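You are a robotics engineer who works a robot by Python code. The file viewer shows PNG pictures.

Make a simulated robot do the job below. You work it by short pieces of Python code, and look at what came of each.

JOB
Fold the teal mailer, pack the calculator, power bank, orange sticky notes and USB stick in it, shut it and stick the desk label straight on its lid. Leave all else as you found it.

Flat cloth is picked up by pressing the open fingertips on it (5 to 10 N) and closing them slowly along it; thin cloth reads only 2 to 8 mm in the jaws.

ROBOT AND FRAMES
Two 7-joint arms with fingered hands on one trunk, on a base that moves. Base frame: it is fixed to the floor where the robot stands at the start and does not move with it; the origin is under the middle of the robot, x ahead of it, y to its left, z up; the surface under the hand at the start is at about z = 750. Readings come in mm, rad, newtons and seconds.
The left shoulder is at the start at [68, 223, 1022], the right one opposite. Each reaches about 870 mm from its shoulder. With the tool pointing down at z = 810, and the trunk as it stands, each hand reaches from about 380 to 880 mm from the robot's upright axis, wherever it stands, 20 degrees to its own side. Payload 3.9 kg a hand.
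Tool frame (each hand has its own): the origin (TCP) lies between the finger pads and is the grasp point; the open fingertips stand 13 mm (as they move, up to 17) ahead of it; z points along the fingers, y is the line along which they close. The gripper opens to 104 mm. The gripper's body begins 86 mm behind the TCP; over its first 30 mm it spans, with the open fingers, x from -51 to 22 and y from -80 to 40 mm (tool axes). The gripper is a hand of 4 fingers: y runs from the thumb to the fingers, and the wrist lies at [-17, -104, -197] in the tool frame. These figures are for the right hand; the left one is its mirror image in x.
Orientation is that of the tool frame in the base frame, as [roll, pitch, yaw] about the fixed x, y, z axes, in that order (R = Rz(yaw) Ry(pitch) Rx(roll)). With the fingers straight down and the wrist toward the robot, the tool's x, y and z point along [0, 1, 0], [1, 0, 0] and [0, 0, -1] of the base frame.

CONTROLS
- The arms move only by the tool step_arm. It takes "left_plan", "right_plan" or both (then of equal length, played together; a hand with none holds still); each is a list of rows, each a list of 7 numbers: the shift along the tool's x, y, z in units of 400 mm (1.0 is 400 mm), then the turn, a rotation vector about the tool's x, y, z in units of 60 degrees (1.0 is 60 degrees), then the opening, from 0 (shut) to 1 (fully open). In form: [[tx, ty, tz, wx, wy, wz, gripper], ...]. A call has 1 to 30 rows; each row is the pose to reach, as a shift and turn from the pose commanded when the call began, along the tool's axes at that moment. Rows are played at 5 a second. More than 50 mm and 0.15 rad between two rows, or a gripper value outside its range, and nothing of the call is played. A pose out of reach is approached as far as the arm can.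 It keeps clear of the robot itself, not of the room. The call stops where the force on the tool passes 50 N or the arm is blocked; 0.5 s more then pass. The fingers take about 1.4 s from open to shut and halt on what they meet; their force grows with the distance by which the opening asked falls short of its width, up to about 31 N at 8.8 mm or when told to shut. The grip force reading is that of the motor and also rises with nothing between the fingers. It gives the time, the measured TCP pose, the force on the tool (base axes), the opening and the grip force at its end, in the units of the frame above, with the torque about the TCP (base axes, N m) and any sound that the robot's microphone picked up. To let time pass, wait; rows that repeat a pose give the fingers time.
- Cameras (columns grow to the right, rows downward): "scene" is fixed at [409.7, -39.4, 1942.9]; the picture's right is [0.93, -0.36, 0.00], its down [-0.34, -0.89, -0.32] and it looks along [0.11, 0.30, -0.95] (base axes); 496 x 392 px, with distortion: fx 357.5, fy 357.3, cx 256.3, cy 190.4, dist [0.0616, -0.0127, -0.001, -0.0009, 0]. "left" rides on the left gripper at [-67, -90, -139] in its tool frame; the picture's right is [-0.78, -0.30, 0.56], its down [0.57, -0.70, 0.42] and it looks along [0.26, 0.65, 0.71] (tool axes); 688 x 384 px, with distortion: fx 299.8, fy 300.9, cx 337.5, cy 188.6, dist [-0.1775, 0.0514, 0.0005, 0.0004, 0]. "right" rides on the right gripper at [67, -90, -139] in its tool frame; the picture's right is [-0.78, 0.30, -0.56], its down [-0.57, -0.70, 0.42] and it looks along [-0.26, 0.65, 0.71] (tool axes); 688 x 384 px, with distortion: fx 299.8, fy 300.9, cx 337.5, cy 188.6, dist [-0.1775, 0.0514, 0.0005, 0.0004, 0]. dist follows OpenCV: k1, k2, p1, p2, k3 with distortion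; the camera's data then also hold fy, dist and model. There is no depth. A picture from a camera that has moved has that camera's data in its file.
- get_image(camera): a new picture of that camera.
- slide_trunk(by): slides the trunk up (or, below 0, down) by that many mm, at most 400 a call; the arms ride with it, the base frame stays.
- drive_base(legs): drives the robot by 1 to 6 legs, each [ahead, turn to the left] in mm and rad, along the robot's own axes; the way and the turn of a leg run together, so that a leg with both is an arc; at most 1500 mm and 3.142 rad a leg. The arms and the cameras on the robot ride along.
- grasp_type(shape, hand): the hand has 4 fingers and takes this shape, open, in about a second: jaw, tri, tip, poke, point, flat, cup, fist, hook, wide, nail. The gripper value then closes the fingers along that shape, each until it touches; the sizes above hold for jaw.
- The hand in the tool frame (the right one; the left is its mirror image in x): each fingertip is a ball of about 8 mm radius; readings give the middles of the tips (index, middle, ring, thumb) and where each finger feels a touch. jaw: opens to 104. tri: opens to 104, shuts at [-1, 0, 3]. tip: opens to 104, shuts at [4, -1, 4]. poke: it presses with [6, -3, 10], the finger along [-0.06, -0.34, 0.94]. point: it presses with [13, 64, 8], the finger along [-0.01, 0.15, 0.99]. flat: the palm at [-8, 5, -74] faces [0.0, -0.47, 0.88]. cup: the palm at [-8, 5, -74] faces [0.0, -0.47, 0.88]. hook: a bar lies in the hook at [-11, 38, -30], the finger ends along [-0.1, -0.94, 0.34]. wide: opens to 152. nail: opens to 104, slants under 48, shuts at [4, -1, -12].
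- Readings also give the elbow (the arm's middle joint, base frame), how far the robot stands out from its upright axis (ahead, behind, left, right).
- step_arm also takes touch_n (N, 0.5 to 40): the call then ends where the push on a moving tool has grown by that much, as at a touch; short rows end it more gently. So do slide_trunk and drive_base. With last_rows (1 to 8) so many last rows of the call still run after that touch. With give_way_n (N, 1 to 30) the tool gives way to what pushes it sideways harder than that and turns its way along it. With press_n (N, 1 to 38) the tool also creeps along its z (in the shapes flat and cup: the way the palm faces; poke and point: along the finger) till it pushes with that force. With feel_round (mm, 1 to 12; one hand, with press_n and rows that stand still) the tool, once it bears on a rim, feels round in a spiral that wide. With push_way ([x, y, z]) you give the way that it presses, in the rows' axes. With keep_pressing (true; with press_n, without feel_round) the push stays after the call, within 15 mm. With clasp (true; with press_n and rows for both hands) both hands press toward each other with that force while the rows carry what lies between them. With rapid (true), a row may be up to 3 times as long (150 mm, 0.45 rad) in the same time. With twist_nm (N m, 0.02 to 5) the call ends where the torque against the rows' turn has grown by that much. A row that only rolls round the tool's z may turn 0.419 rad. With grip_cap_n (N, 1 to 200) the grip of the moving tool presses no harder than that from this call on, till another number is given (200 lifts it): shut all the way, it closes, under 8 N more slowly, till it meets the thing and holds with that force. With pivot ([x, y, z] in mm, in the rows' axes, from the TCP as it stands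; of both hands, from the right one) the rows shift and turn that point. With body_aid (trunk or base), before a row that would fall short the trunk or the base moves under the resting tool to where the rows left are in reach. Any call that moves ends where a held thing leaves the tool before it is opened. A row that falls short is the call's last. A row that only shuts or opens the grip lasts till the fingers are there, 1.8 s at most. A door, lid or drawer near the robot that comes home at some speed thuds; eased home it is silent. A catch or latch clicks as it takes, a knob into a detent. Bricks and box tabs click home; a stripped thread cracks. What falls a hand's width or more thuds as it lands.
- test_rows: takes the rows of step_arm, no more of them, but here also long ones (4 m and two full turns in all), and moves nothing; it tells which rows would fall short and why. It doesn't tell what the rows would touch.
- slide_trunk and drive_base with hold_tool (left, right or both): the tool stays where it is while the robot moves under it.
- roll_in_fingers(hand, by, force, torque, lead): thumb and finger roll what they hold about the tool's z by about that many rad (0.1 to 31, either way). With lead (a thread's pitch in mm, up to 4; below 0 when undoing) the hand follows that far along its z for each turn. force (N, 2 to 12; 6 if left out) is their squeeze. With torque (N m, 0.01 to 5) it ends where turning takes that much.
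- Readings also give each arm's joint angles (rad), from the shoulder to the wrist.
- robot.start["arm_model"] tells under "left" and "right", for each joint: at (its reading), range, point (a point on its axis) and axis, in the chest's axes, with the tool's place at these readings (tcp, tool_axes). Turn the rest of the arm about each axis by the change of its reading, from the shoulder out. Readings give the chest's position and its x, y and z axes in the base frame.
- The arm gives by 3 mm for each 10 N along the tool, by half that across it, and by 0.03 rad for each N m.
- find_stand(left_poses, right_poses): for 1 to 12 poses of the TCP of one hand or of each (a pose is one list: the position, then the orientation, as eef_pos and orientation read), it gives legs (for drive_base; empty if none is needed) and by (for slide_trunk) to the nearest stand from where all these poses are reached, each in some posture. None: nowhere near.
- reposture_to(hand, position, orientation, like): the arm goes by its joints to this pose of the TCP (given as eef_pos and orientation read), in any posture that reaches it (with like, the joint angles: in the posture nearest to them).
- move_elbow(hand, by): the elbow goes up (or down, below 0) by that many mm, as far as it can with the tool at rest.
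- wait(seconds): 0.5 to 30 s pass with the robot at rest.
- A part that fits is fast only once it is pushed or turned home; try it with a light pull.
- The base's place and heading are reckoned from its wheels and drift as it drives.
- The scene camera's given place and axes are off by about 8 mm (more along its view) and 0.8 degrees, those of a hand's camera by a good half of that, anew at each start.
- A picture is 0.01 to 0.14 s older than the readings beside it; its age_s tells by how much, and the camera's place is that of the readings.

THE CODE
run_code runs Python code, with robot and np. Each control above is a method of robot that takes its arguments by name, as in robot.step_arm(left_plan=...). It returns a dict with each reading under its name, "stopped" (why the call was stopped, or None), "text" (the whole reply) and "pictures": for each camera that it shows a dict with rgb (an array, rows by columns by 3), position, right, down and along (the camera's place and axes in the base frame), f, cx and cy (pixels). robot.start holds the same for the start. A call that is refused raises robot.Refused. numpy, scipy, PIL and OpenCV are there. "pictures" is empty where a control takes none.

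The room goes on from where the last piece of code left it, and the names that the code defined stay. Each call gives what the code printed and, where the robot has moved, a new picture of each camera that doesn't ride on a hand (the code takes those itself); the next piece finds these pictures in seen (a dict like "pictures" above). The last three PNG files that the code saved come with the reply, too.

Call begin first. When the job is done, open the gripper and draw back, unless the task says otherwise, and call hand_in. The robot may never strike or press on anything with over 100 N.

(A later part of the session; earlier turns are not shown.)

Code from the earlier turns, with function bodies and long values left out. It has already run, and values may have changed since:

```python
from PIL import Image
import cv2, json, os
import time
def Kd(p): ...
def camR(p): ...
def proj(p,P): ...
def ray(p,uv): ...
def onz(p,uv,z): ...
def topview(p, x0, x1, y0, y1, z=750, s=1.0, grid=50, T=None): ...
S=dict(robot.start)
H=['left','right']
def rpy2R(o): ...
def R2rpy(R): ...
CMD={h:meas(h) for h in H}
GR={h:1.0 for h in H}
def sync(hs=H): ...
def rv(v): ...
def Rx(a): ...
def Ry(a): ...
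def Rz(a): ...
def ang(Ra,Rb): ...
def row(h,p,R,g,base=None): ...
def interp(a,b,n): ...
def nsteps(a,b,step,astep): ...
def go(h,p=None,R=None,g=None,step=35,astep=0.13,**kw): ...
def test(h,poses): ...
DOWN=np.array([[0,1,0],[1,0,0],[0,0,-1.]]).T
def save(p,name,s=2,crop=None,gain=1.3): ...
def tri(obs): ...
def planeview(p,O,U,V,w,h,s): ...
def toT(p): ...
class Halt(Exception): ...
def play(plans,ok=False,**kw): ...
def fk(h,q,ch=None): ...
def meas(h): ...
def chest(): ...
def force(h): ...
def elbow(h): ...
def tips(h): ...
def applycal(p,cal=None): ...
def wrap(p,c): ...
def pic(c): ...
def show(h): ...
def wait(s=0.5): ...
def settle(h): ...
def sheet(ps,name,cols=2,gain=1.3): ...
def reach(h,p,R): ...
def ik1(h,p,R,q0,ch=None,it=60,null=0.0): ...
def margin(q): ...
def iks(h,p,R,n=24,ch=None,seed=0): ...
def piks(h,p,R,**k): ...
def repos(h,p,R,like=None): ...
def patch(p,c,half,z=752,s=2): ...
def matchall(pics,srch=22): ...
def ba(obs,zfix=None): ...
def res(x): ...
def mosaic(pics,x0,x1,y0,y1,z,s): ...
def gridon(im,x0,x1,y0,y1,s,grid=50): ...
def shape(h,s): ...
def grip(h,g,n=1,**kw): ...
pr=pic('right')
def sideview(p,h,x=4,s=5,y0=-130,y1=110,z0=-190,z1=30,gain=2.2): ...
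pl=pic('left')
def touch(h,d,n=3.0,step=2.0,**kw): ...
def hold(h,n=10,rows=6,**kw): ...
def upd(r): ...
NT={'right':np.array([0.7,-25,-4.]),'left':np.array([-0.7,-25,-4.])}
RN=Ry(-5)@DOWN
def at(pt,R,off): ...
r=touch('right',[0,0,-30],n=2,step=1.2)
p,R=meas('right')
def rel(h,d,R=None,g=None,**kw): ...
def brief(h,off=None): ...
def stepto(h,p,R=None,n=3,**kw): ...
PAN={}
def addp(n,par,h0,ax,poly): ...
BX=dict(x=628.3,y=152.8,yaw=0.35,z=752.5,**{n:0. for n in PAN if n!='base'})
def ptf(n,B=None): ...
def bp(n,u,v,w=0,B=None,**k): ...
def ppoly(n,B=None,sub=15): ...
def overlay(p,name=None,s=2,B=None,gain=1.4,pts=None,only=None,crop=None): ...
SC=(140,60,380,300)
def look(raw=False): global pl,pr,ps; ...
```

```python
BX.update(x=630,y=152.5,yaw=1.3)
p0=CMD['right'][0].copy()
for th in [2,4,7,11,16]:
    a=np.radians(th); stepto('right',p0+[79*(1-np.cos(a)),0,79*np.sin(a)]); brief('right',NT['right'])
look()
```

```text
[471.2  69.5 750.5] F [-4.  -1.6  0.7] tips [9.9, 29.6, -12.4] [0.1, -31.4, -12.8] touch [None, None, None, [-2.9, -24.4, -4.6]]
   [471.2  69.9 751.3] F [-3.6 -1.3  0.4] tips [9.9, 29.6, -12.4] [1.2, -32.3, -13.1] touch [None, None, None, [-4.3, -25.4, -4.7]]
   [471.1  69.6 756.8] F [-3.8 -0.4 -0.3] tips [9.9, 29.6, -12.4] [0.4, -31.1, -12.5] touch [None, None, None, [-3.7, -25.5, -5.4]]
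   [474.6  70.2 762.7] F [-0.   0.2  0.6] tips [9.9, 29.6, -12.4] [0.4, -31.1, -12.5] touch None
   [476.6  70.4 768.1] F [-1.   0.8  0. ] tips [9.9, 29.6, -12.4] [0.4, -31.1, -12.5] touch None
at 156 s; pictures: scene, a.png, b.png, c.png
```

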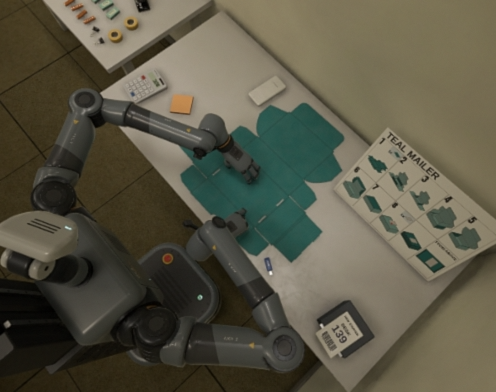

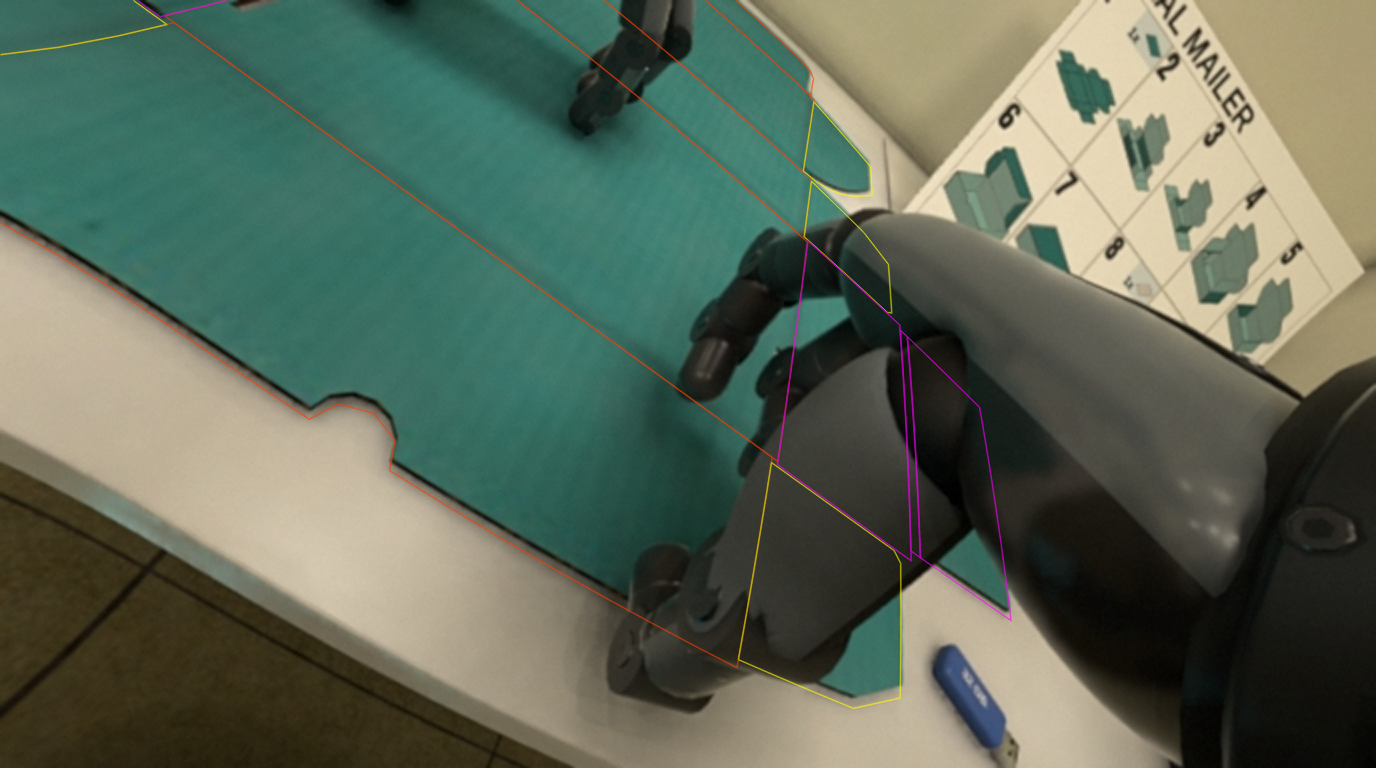

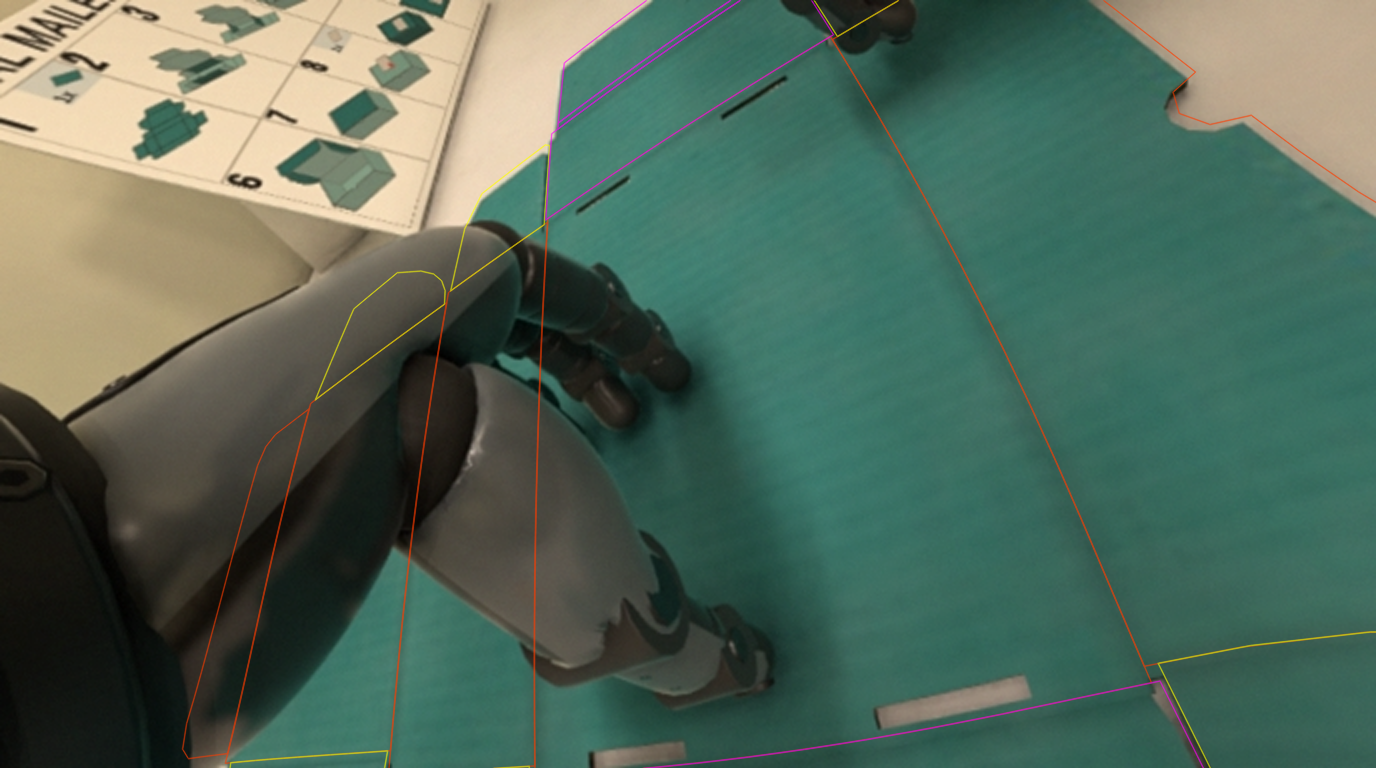

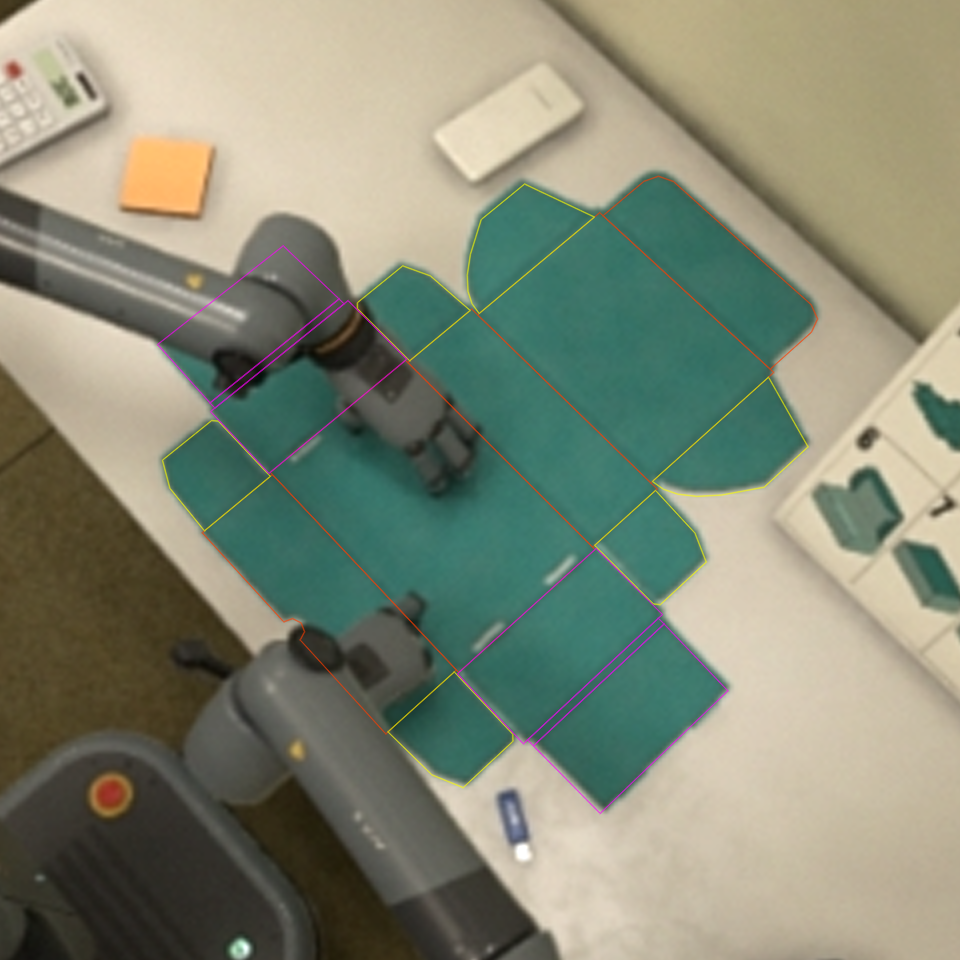

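```python
rel('right',[-12,0,15],verbose=False)
for g in [0.5,0.55,0.6,0.65,0.7]:
    grip('right',g,5,verbose=False); print(g,S['right_grip_width'],S['right_fingertips'][0],S['right_fingertips'][3])
```

```text
0.5 52.0 [10.1, 32.8, -9.6] [0.7, -35.5, -10.2]
0.55 57.1 [9.6, 34.6, -6.8] [0.3, -37.4, -7.1]
0.6 62.5 [10.6, 37.7, -2.0] [-0.2, -39.7, -2.6]
0.65 67.4 [10.4, 39.9, 2.5] [0.2, -42.0, 0.3]
0.7 73.9 [11.5, 43.3, 3.5] [-0.1, -45.2, 3.3]
at 163 s; pictures: scene
```

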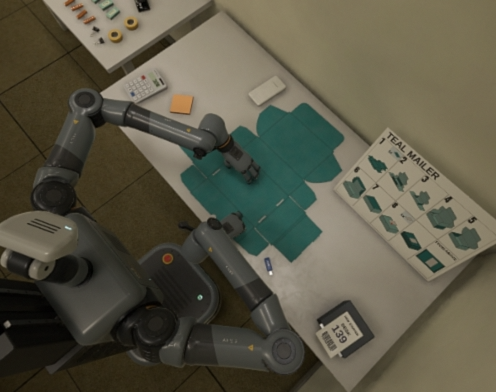

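```python
hold('left',18)
grip('right',0.55,5,verbose=False)
NT['right']=np.array([0.5,-34.1,3.4])
RN=Ry(-10)@DOWN
go('right',at([458,100,762],RN,NT['right']),RN); wait(0.5)
r=touch('right',[0,0,-18],n=2,step=0.8); brief('right',NT['right'])
for d in [[0,0,-0.5],[0,0,-0.5],[1,0,0]]:
    stepto('right',CMD['right'][0]+d); brief('right',NT['right'])
```

```text
left t 164.7 pos [640.3 207.3 765.6] err [0. 0. 0.] aerr 0.000 F [ 0.8 -0.6 16.9] w 77.1 gf 0.5 elb [ 390.  566. 1022.]
  touch [[-16.0, 49.6, 11.8], [9.6, 44.4, 11.9], None, [-2.8, -53.6, 12.1]]
right t 167.0 pos [493.8  99.4 767.5] err [ 2.8 -0.1 -3.8] aerr 0.007 F [ 0.4 -0.8 -0.6] w 57.1 gf 0.2 elb [ 395. -253. 1018.]
STOPPED: stopped in row 15 (right hand): the force on the tool changed by as much as was asked; the commanded pose now lies on the row's line, as far along as the tool got
right t 170.9 pos [490.6  99.9 759.2] err [0. 0. 0.] aerr 0.000 F [-0.7 -0.6  0.9] w 56.8 gf 0.1 elb [ 395. -251. 1013.]
   [457.6 100.2 749.7] F [-0.7 -0.6  0.9] tips [10.2, 34.6, -5.7] [-0.3, -37.3, -7.6] touch [None, None, None, [5.5, -34.8, 2.5]]
   [457.7 100.2 749.8] F [-0.2  0.8  1.3] tips [10.2, 34.6, -5.7] [-0.3, -37.3, -7.6] touch [None, None, None, [4.4, -34.8, 2.4]]
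   [457.6 100.5 750.2] F [-0.1 -0.3  4.7] tips [10.2, 34.6, -5.7] [-0.3, -37.3, -7.6] touch [None, None, None, [4.7, -35.7, 4.2]]
   [458.5 100.2 752. ] F [-1.  -0.8  2.3] tips [10.2, 34.6, -5.7] [0.4, -37.6, -7.3] touch [None, None, None, [5.3, -36.2, 3.1]]
at 173 s; pictures: scene
```

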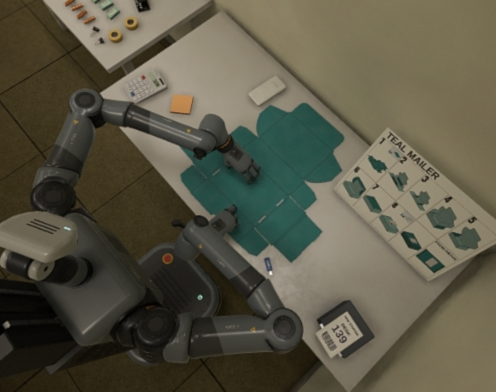

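```python
rel('right',[0,0,8],verbose=False)
NT['right']=np.array([5,-35,3.])
RN=Rz(-22)@Ry(-10)@DOWN
go('right',at([461,110,758],RN,NT['right']),RN); wait(0.5)
r=touch('right',[0,0,-12],n=2,step=0.8); brief('right',NT['right'])
for d in [[0,0,-0.8],[3,0,0],[3,0,0],[2,0,0],[2,0,0],[2,0,0],[2,0,0],[2,0,0],[2,0,0]]:
    stepto('right',CMD['right'][0]+d); brief('right',NT['right'])
    if force('right')[0]<-7: break
look()
```

```text
right t 175.2 pos [490.7  91.7 767.4] err [ 0.1 -1.   0.4] aerr 0.008 F [ 0.3  0.5 -0.4] w 57.5 gf 0.0 elb [ 431. -195. 1027.]
STOPPED: stopped in row 12 (right hand): the force on the tool changed by as much as was asked; the commanded pose now lies on the row's line, as far along as the tool got
right t 178.6 pos [491.4  92.8 759.5] err [0. 0. 0.] aerr 0.000 F [ 0.7 -0.5  0.8] w 57.5 gf 0.0 elb [ 444. -171. 1078.]
   [461.9 110.3 750.4] F [ 0.7 -0.5  0.8] tips [10.2, 34.6, -5.7] [0.2, -36.2, -6.7] touch [None, None, None, [5.4, -36.9, 2.6]]
   [461.9 110.3 750.4] F [ 1.  -0.2  0.3] tips [10.2, 34.6, -5.7] [0.2, -36.2, -6.7] touch [None, None, None, [5.3, -35.8, 3.1]]
   [464.2 109.6 749.4] F [-1.3 -0.9  3. ] tips [10.2, 34.6, -5.7] [-0.4, -37.2, -6.7] touch [None, None, None, [5.3, -36.8, 3.8]]
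   [465.9 109.6 750.4] F [-0.7 -0.4  2.4] tips [10.2, 34.6, -5.7] [1.1, -36.2, -6.9] touch [None, None, None, [6.5, -35.2, 2.7]]
   [468.7 109.3 748.9] F [-0.4  0.8  1.8] tips [10.2, 34.6, -5.7] [1.0, -37.8, -6.9] touch [None, None, None, [5.0, -34.6, 2.2]]
   [470.8 109.1 750.6] F [-1.1  0.2  2.9] tips [10.2, 34.6, -5.7] [0.3, -37.5, -7.4] touch [None, None, None, [4.1, -35.7, 2.8]]
   [471.3 109.4 751.4] F [-3.1  0.1  1.1] tips [10.2, 34.6, -5.7] [0.3, -37.5, -7.4] touch [None, None, None, [3.9, -36.6, 3.3]]
   [472.4 109.8 751. ] F [-7.2 -1.2  0.7] tips [10.2, 34.6, -5.7] [-1.2, -37.7, -7.8] touch [None, None, None, [4.2, -36.6, 2.8]]
at 184 s; pictures: scene, a.png, b.png, c.png
```

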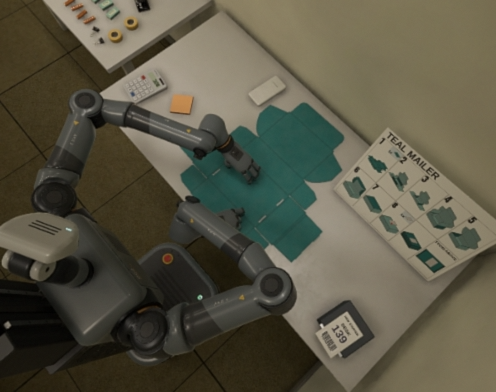

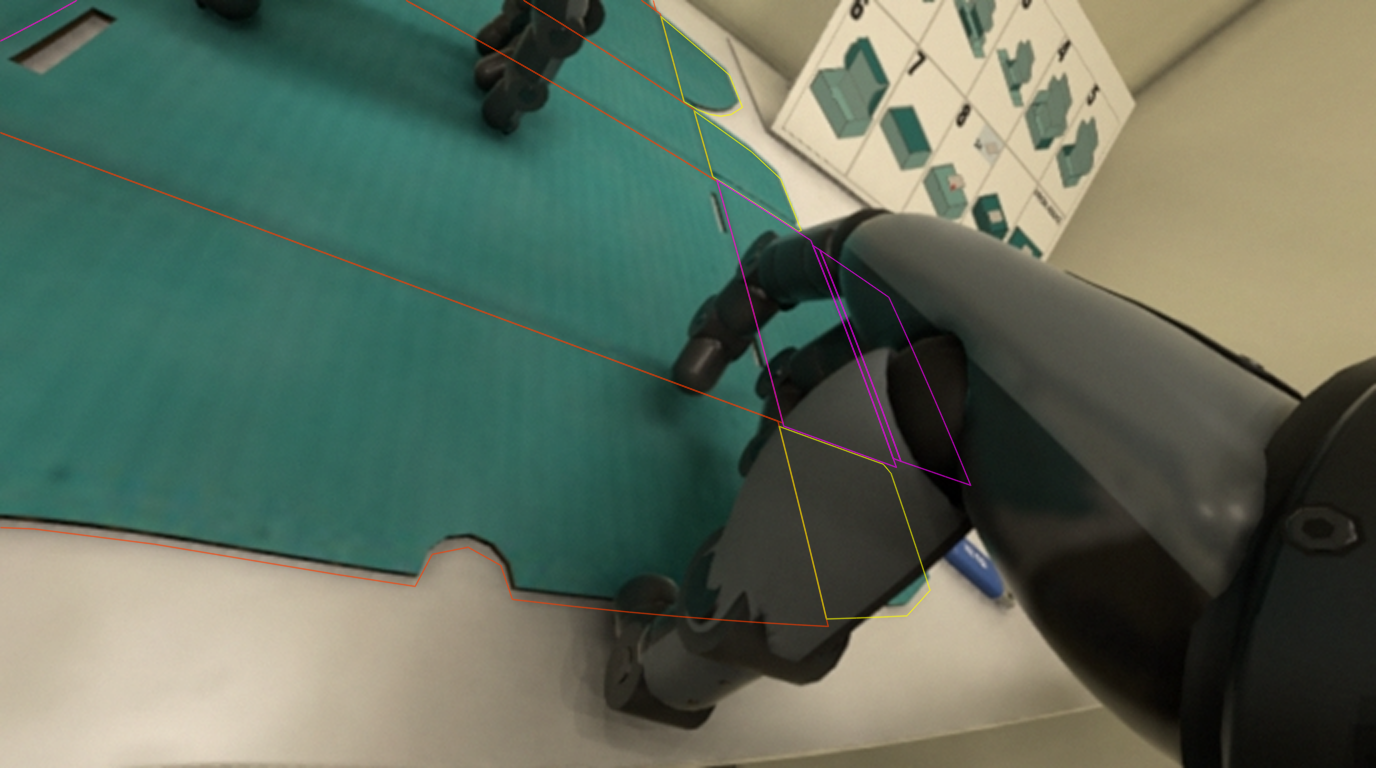

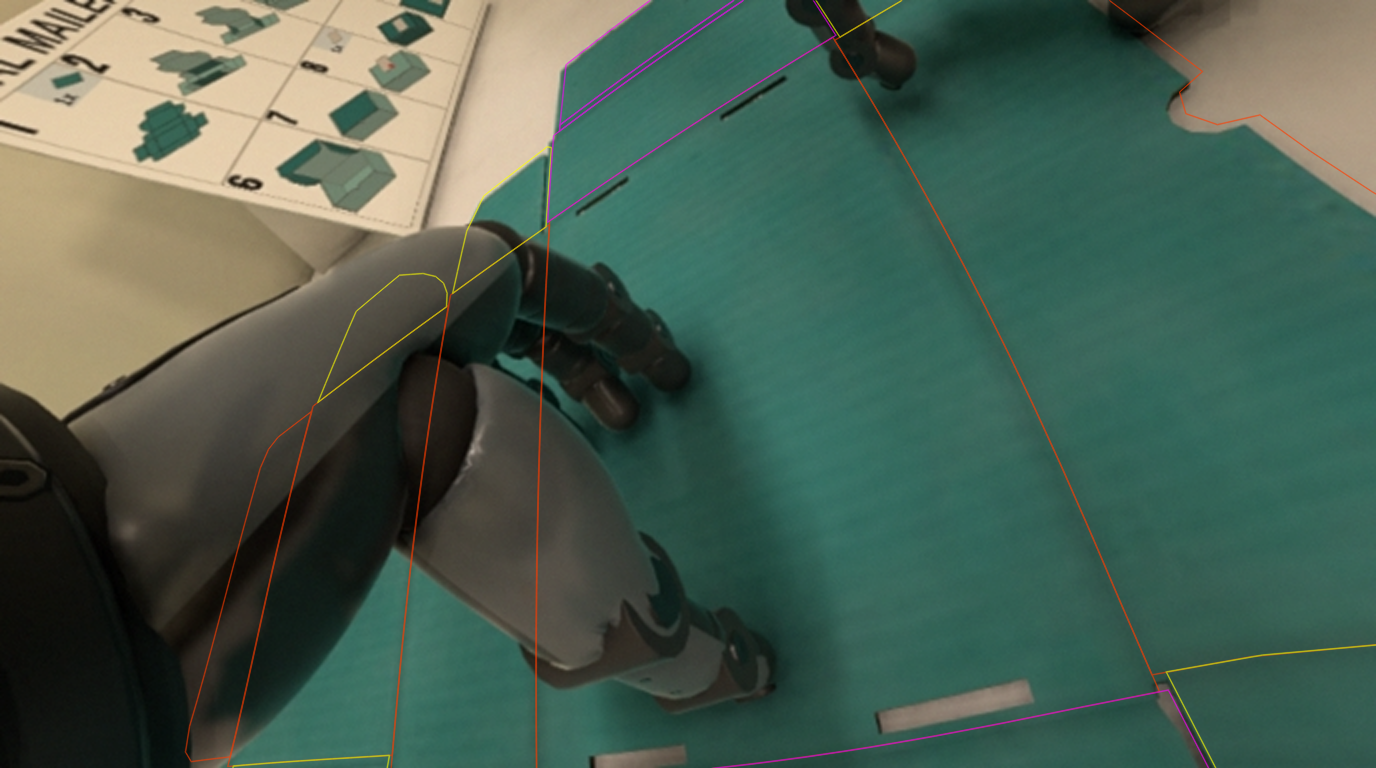

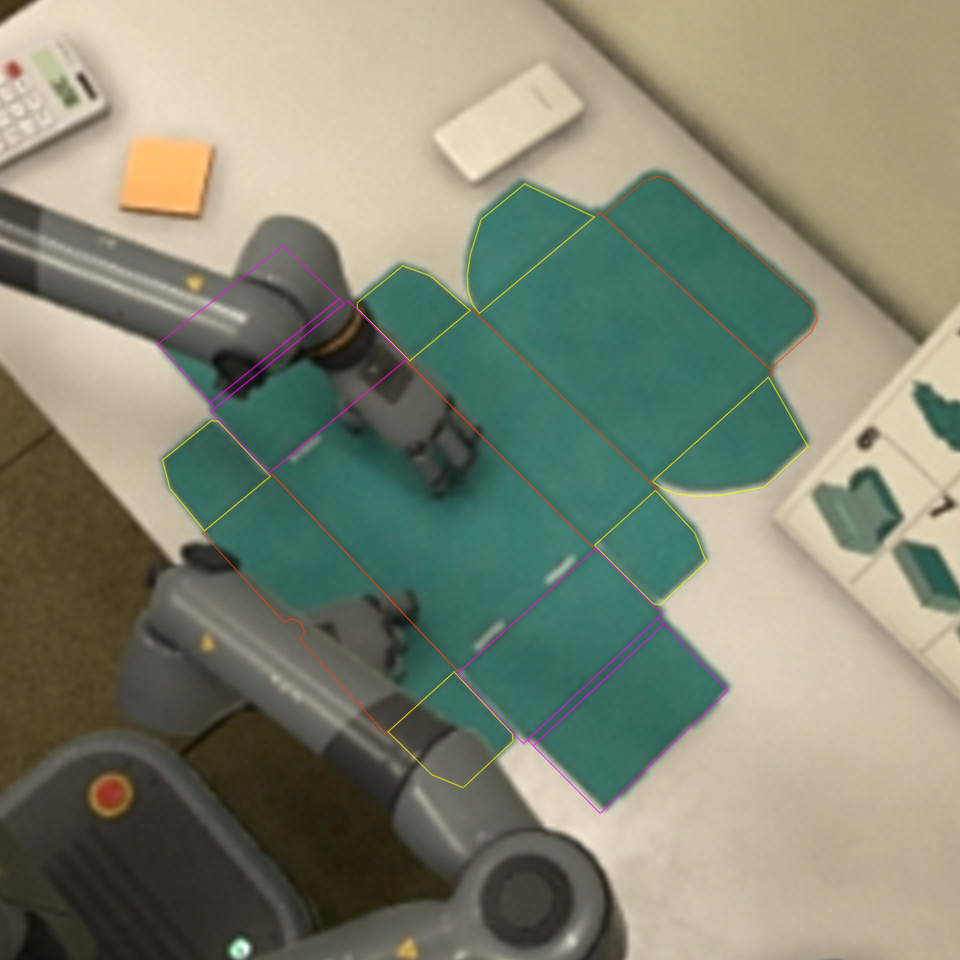

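```python
BX.update(x=632.5,y=152.5,yaw=1.1)
def arcpush(h,off,hinge,out,ths,Ft=8,k=2.5,lost=1.5):
    # out: horizontal unit vector from hinge toward free edge
    up=np.array([0,0,1.]); p,R=CMD[h]; d=p+R@off-hinge
    r=np.hypot(d@out,d@up); side=d-out*(d@out)-up*(d@up)
    for th in ths:
        a=np.radians(th); e=out*np.cos(a)+up*np.sin(a); tn=-out*np.sin(a)+up*np.cos(a)
        stepto(h,hinge+side+e*r-R@off,n=2)
        F=force(h); pm,Rm=meas(h); dm=pm+Rm@off-hinge
        print('th %.0f r %.1f | meas th %.1f r %.1f Fr %.1f Ft %.1f'%(th,r,np.degrees(np.arctan2(dm@up,dm@out)),np.hypot(dm@out,dm@up),F@e,F@tn),S.get(h+'_touch'))
        if F@e<lost: print('lost'); return False
        r+=np.clip((F@e-Ft)/k,-1.5,1.5)
    return True
hg=bp('base',-81.5,-43); hg[2]=751; print(hg)
arcpush('right',NT['right'],hg,np.array([-1,0,0.]),[1,2.5,4,6,8,10,13,16,20])
look()
```

```text
[551.841 107.943 751.   ]
th 1 r 75.9 | meas th -0.4 r 79.7 Fr 6.4 Ft -1.2 [None, None, None, [3.8, -36.2, 2.9]]
th 2 r 75.3 | meas th 1.4 r 79.0 Fr 5.7 Ft -1.8 [None, None, None, [4.8, -36.1, 3.0]]
th 4 r 74.4 | meas th 2.5 r 77.8 Fr 7.2 Ft -2.2 [None, None, None, [4.8, -35.6, 2.7]]
th 6 r 74.0 | meas th 4.9 r 77.8 Fr 6.6 Ft -1.5 [None, None, None, [4.5, -35.7, 3.0]]
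th 8 r 73.5 | meas th 7.2 r 79.0 Fr 5.6 Ft -2.1 [None, None, None, [5.1, -35.6, 2.7]]
th 10 r 72.5 | meas th 9.5 r 73.6 Fr 0.7 Ft 0.6 None
lost
at 187 s; pictures: scene, a.png, b.png, c.png
```

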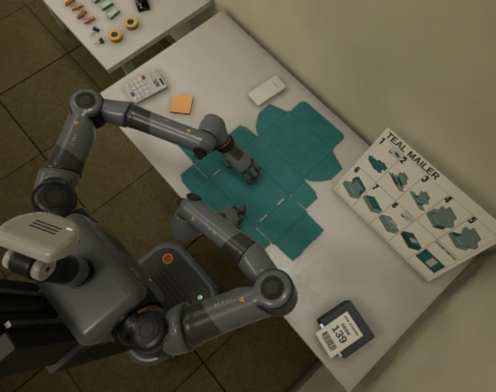

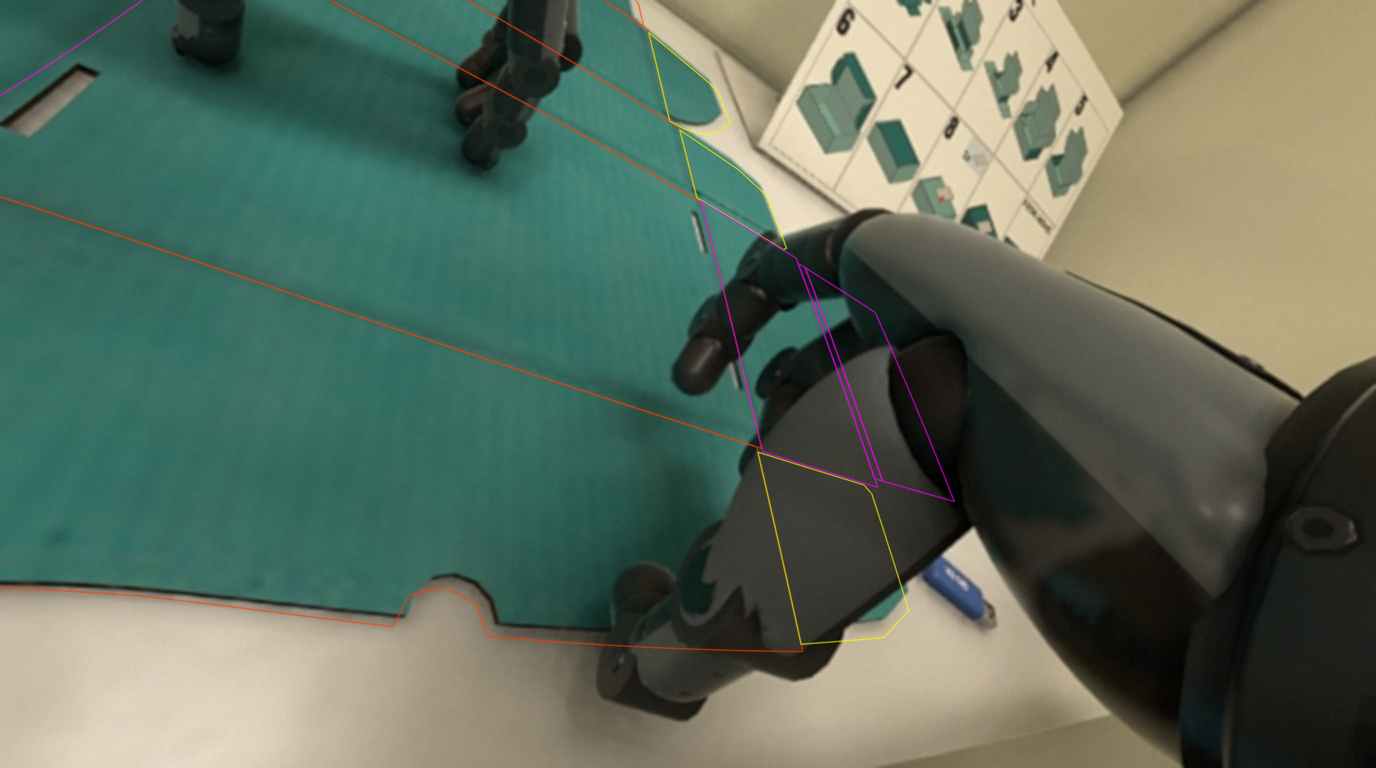

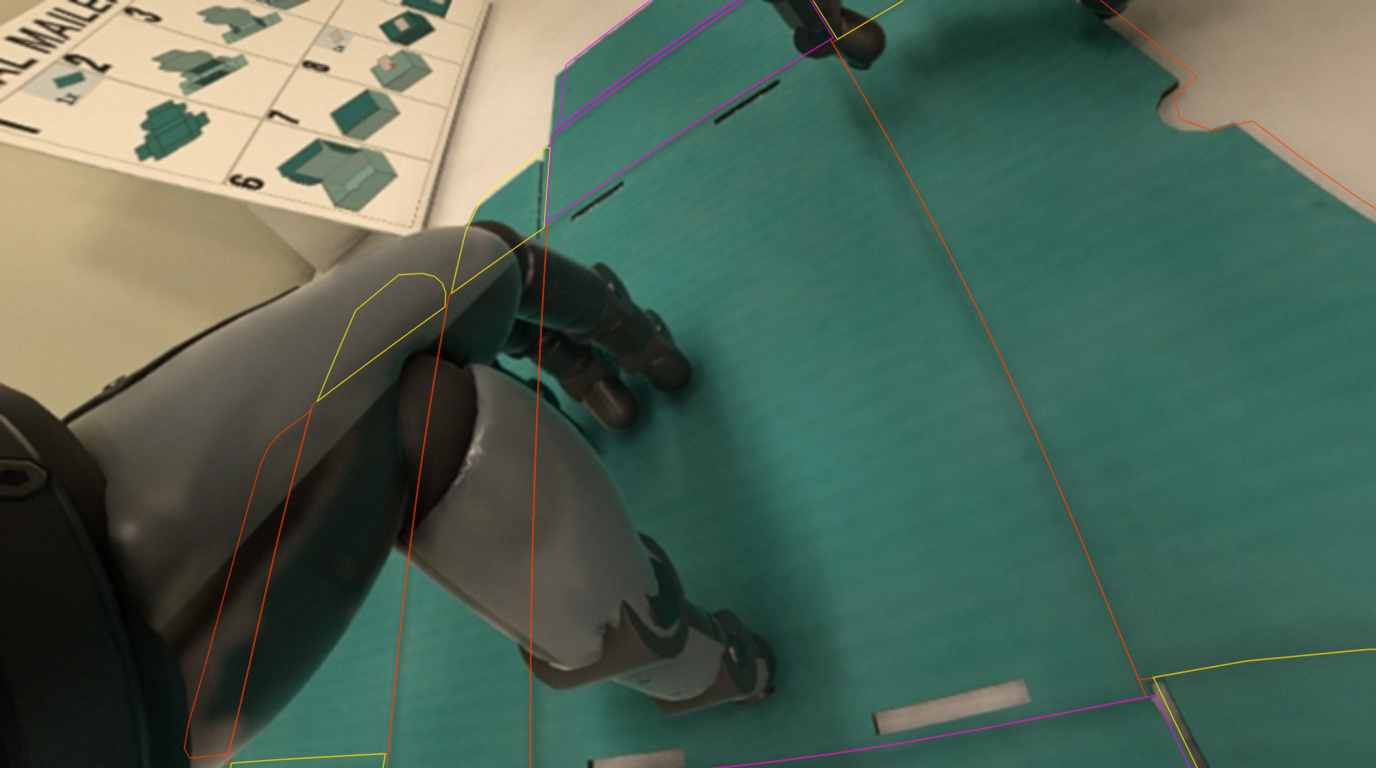

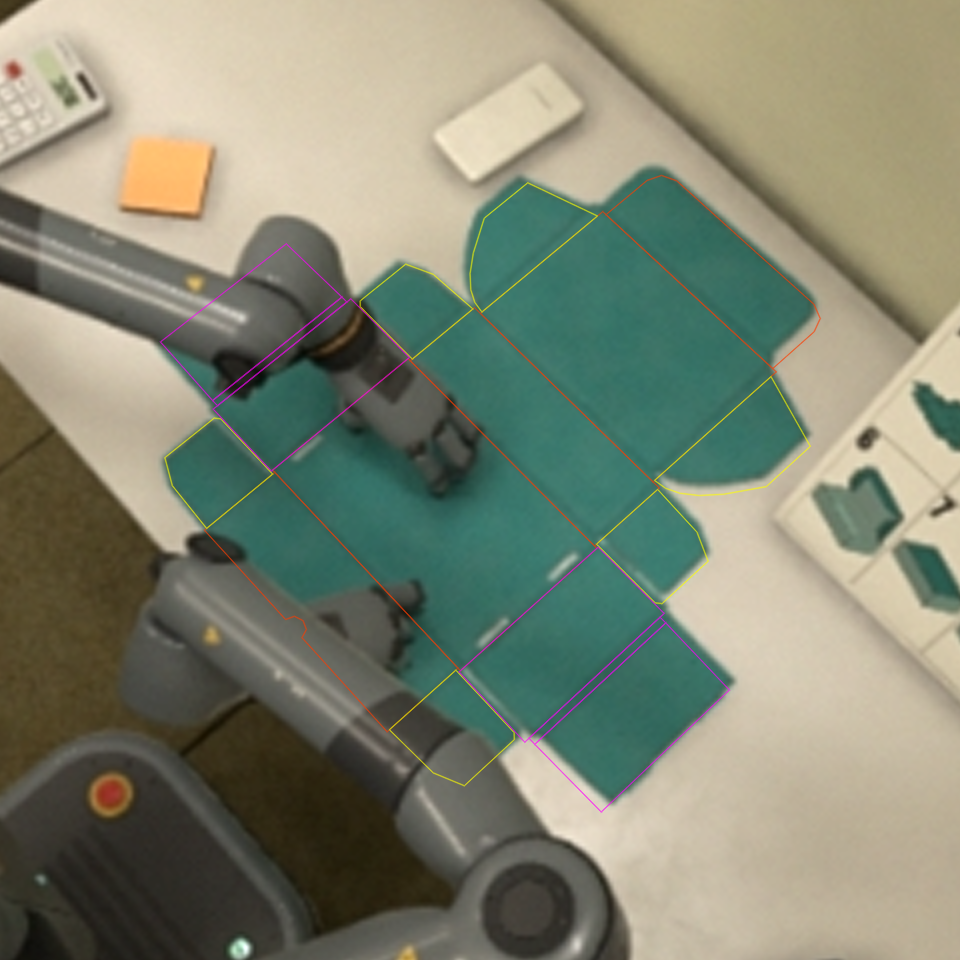

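```python
def masks(p):
    f=cv2.GaussianBlur(p['rgb'].astype(np.float32),(0,0),0.6)
    t=(f[...,1]-f[...,0])/(f[...,1]+f[...,0]+10); lum=f[...,0]
    teal=t>0.13
    bright=(t<0.05)&(lum>np.percentile(lum,90)*0.6)
    # linear mix on the red channel between teal and background
    lo=np.median(lum[teal]) if teal.any() else 40
    w=bright.astype(np.float32); hi=cv2.GaussianBlur(lum*cv2.erode(w,np.ones((3,3))),(0,0),4)/(cv2.GaussianBlur(cv2.erode(w,np.ones((3,3))),(0,0),4)+1e-6)
    soft=np.clip((hi-lum)/np.maximum(hi-lo,20),0,1)
    k=np.ones((5,5),np.uint8)
    near=cv2.dilate(teal.astype(np.uint8),k)&cv2.dilate(bright.astype(np.uint8),k)
    m=np.where(near>0,soft,teal.astype(np.float32))
    valid=(teal|bright|(near>0))
    dark=(~valid).astype(np.uint8); dark=cv2.morphologyEx(dark,cv2.MORPH_OPEN,np.ones((3,3),np.uint8))
    valid&=cv2.dilate(dark,np.ones((3,3),np.uint8))==0
    return m.astype(np.float32),valid.astype(np.float32)
def rend(p,B,ss=3):
    h,w=p['rgb'].shape[:2]; im=np.zeros((h*ss,w*ss),np.uint8)
    for n in PAN:
        uv=(proj(p,ppoly(n,B,sub=25))+0.5)*ss-0.5
        uv=uv[np.isfinite(uv).all(1)]
        if len(uv)>2: cv2.fillPoly(im,[(uv*16).astype(np.int32)],255,cv2.LINE_8,4)
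    return cv2.resize(im,(w,h),interpolation=cv2.INTER_AREA).astype(np.float32)/255
def fit(pics,keys,B=None,sig=(4,1.5),apply=True,verbose=True):
    B=dict(B or BX); ms=[masks(p) for p in pics]; x=np.array([B.get(k,0) for k in keys],float); x0=x.copy()
    stp=np.array([0.3 if k in('yaw','pitch','roll') else 1.0 if k in 'xyz' else 1.5 for k in keys])
    for sg in sig:
        def res(x):
            Bx=dict(B,**dict(zip(keys,x)))
            return np.concatenate([(cv2.GaussianBlur((rend(p,Bx)-m)*v,(0,0),sg)*(2.0 if p['name']=='scene' else 1))[::2,::2].ravel() for p,(m,v) in zip(pics,ms)])
        for it in range(6):
            r=res(x); J=np.stack([(res(x+stp*e)-res(x-stp*e))/2 for e in np.eye(len(x))],1)
            d=-np.linalg.solve(J.T@J+0.02*np.eye(len(x)),J.T@r); x=x+np.clip(d,-8,8)*stp
            if np.abs(d).max()<0.1: break
    if verbose: print({k:round(v,1) for k,v in zip(keys,x)},'sens',np.sqrt(np.diag(J.T@J)).round(1))
    B.update(zip(keys,x))
    if apply: BX.update(B)
    return B
t0=time.time()
fit([ps],['x','y','yaw']); fit([ps,pl,pr],['x','y','yaw','front']); print(time.time()-t0)
look()
```

```text
{'x': np.float64(635.1), 'y': np.float64(153.3), 'yaw': np.float64(2.7)} sens [1.7 1.6 2.2]
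{'x': np.float64(635.1), 'y': np.float64(154.3), 'yaw': np.float64(2.5), 'front': np.float64(-0.7)} sens [8.7 3.3 4.8 7.6]
2.7081596851348877
at 187 s; pictures: a.png, b.png, c.png
```

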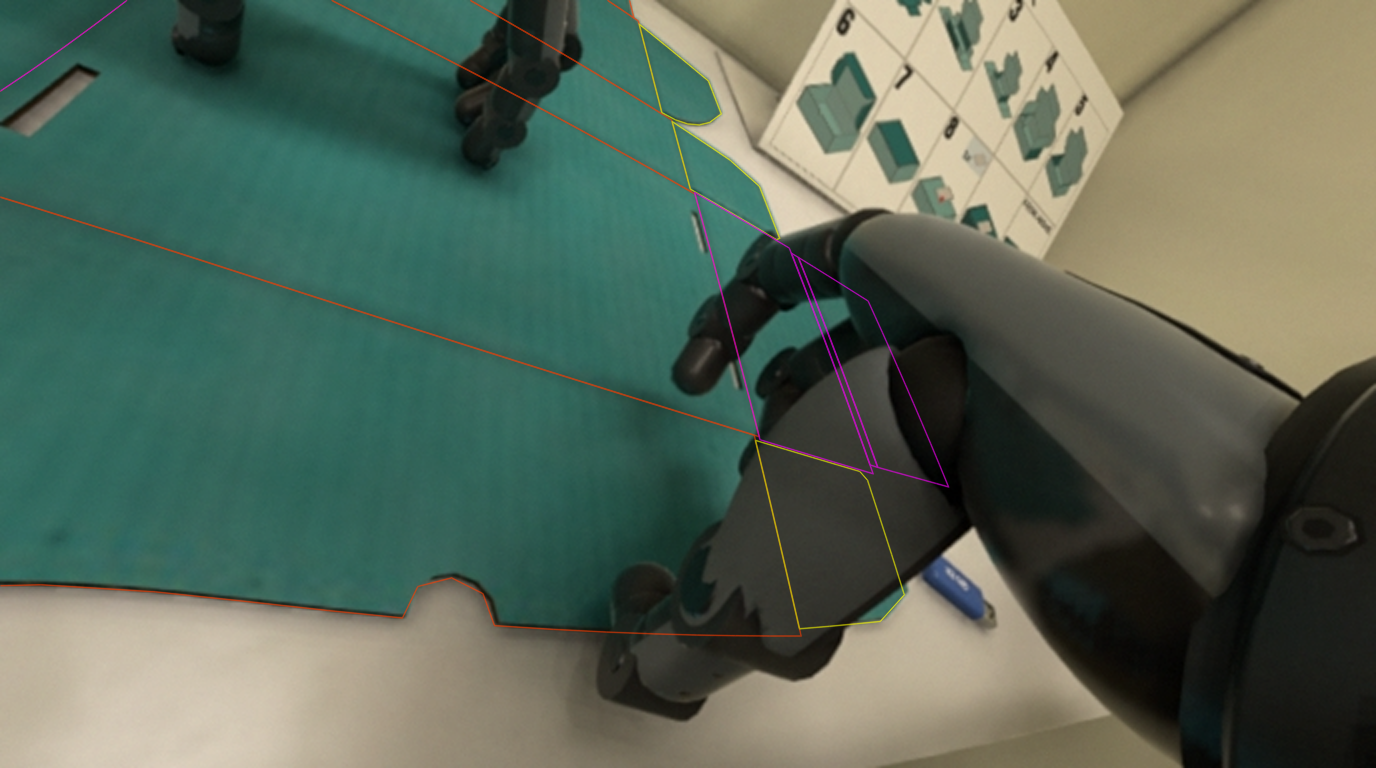

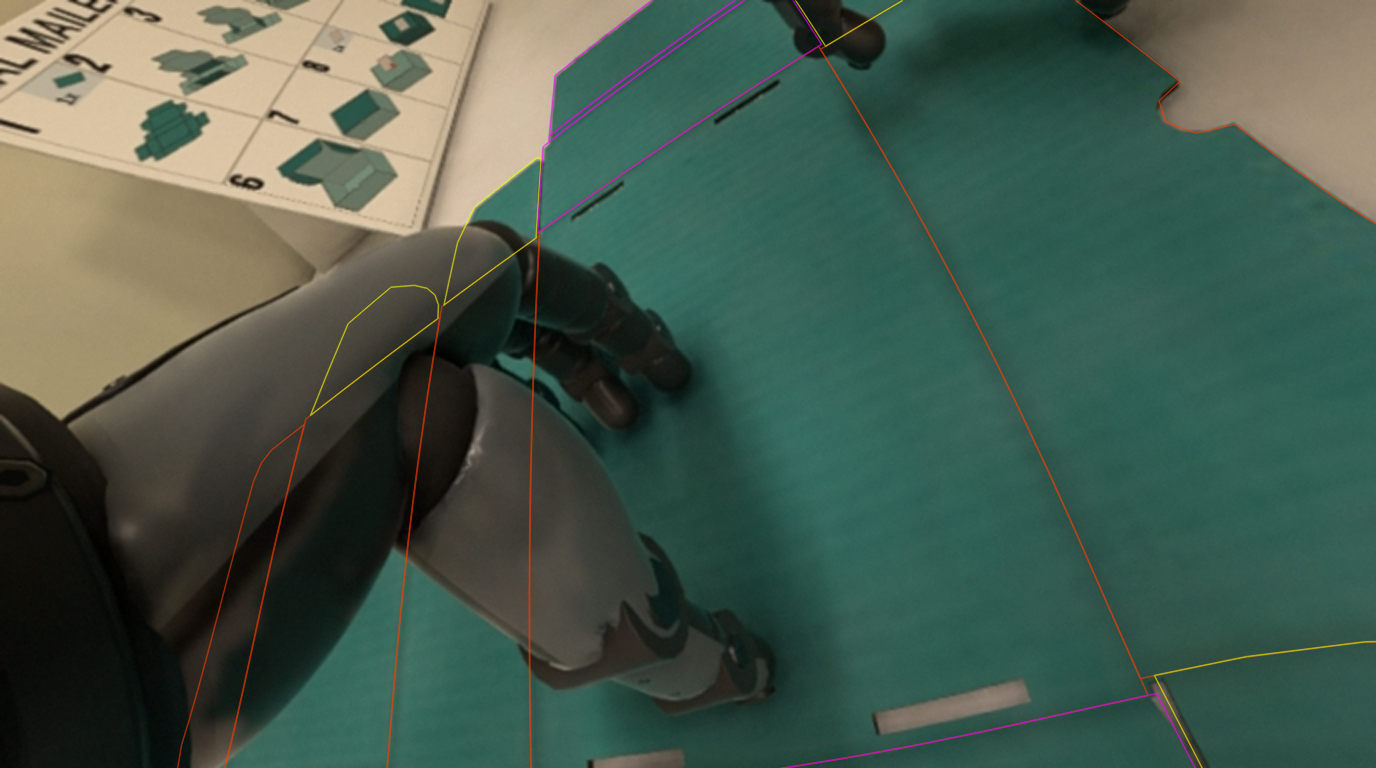

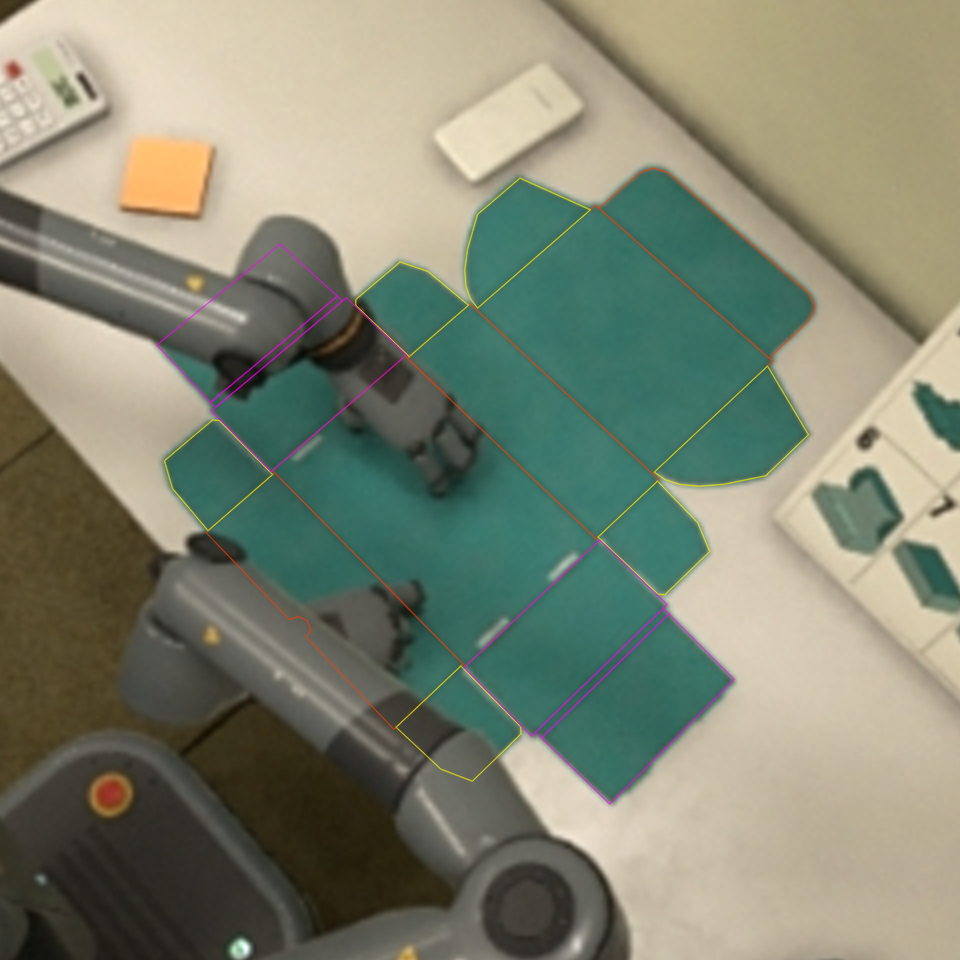

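```python
BX['front']=0
hold('left',28)
rel('right',[-12,0,10],verbose=False)
RN=Rz(-12)@Ry(-12)@DOWN
e=bp('front',-162.5,42); print(e)
print(S['right_joint angles'])
go('right',at([e[0]-7,e[1],760],RN,NT['right']),RN); wait(0.5); print(S['right_joint angles'])
r=touch('right',[0,0,-14],n=2,step=0.8); brief('right',NT['right'])
for d in [[0,0,-2],[0,0,-1],[3,0,0],[3,0,0],[2,0,0],[2,0,0],[2,0,0],[2,0,0],[2,0,0],[2,0,0],[2,0,0],[2,0,0]]:
    stepto('right',CMD['right'][0]+d); brief('right',NT['right'])
    if force('right')[0]<-14: break
look()
```

```text
left t 188.5 pos [642.9 207.7 765.9] err [0. 0. 0.] aerr 0.000 F [ 0.2  0.  28.8] w 77.1 gf 0.7 elb [ 391.  563. 1020.]
  touch [[-15.7, 49.6, 12.3], [7.9, 45.1, 12.2], None, [-2.7, -55.5, 10.4]]
[470.914 189.232 752.5  ]
[1.621, 0.869, -1.56, 2.286, -2.239, 1.745, -0.969]
right t 191.0 pos [496.6 177.2 770. ] err [ 0.9 -0.1 -0.2] aerr 0.003 F [-0.2  0.3  0.1] w 57.0 gf 0.0 elb [ 460. -105. 1077.]
[1.644, 0.607, -1.557, 2.143, -2.306, 1.728, -1.012]
STOPPED: stopped in row 15 (right hand): the force on the tool changed by as much as was asked; the commanded pose now lies on the row's line, as far along as the tool got
right t 194.9 pos [495.8 177.  761.7] err [0. 0. 0.] aerr 0.000 F [-0.6 -0.2  1.3] w 57.1 gf 0.0 elb [ 463. -103. 1075.]
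   [463.9 188.8 751.4] F [-0.6 -0.2  1.3] tips [10.2, 34.6, -5.7] [0.4, -36.6, -6.7] touch [None, None, None, [4.2, -35.9, 3.0]]
   [463.7 189.5 751.1] F [ 0.4 -0.   4.3] tips [10.2, 34.6, -5.7] [0.4, -36.6, -6.7] touch [None, None, None, [4.8, -34.8, 3.1]]
   [463.6 188.8 751.2] F [-0.3 -1.   5.3] tips [10.2, 34.6, -5.7] [0.4, -36.6, -6.7] touch [None, None, None, [5.1, -34.7, 3.3]]
   [466.3 188.6 750.5] F [-2.1 -0.1  7.2] tips [10.2, 34.6, -5.7] [0.1, -37.6, -6.9] touch [None, None, None, [4.5, -35.4, 2.9]]
   [468.3 188.7 751.8] F [-2.5 -1.   7. ] tips [10.2, 34.6, -5.7] [0.1, -37.6, -6.9] touch [None, None, None, [5.2, -35.2, 3.0]]
   [469.8 188.5 751. ] F [-1.9  0.3  6.9] tips [10.2, 34.6, -5.7] [1.5, -38.1, -6.9] touch [None, None, None, [4.9, -35.9, 3.0]]
   [470.9 188.4 751.6] F [-3.4  0.9  8. ] tips [10.2, 34.6, -5.7] [-0.2, -37.7, -7.0] touch [None, None, None, [4.7, -35.8, 2.4]]
   [471.4 188.6 751.6] F [-8.4 -0.1  8.1] tips [10.2, 34.6, -5.7] [-0.2, -37.7, -7.0] touch [None, None, None, [2.8, -35.8, 1.2]]
   [472.4 189.2 750.7] F [-10.3   1.1   8.9] tips [10.2, 34.6, -5.7] [-0.2, -37.7, -7.0] touch [None, None, None, [2.6, -36.5, 2.0]]
   [472.  189.  750.6] F [-13.4   0.5   9. ] tips [10.2, 34.6, -5.7] [0.2, -38.7, -7.3] touch [None, None, None, [2.7, -37.2, 2.0]]
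   [472.  189.  750.5] F [-17.3   0.5   8.2] tips [10.2, 34.6, -5.7] [0.2, -38.7, -7.3] touch [None, None, None, [2.7, -37.3, 1.7]]
at 203 s; pictures: scene, a.png, b.png, c.png
```

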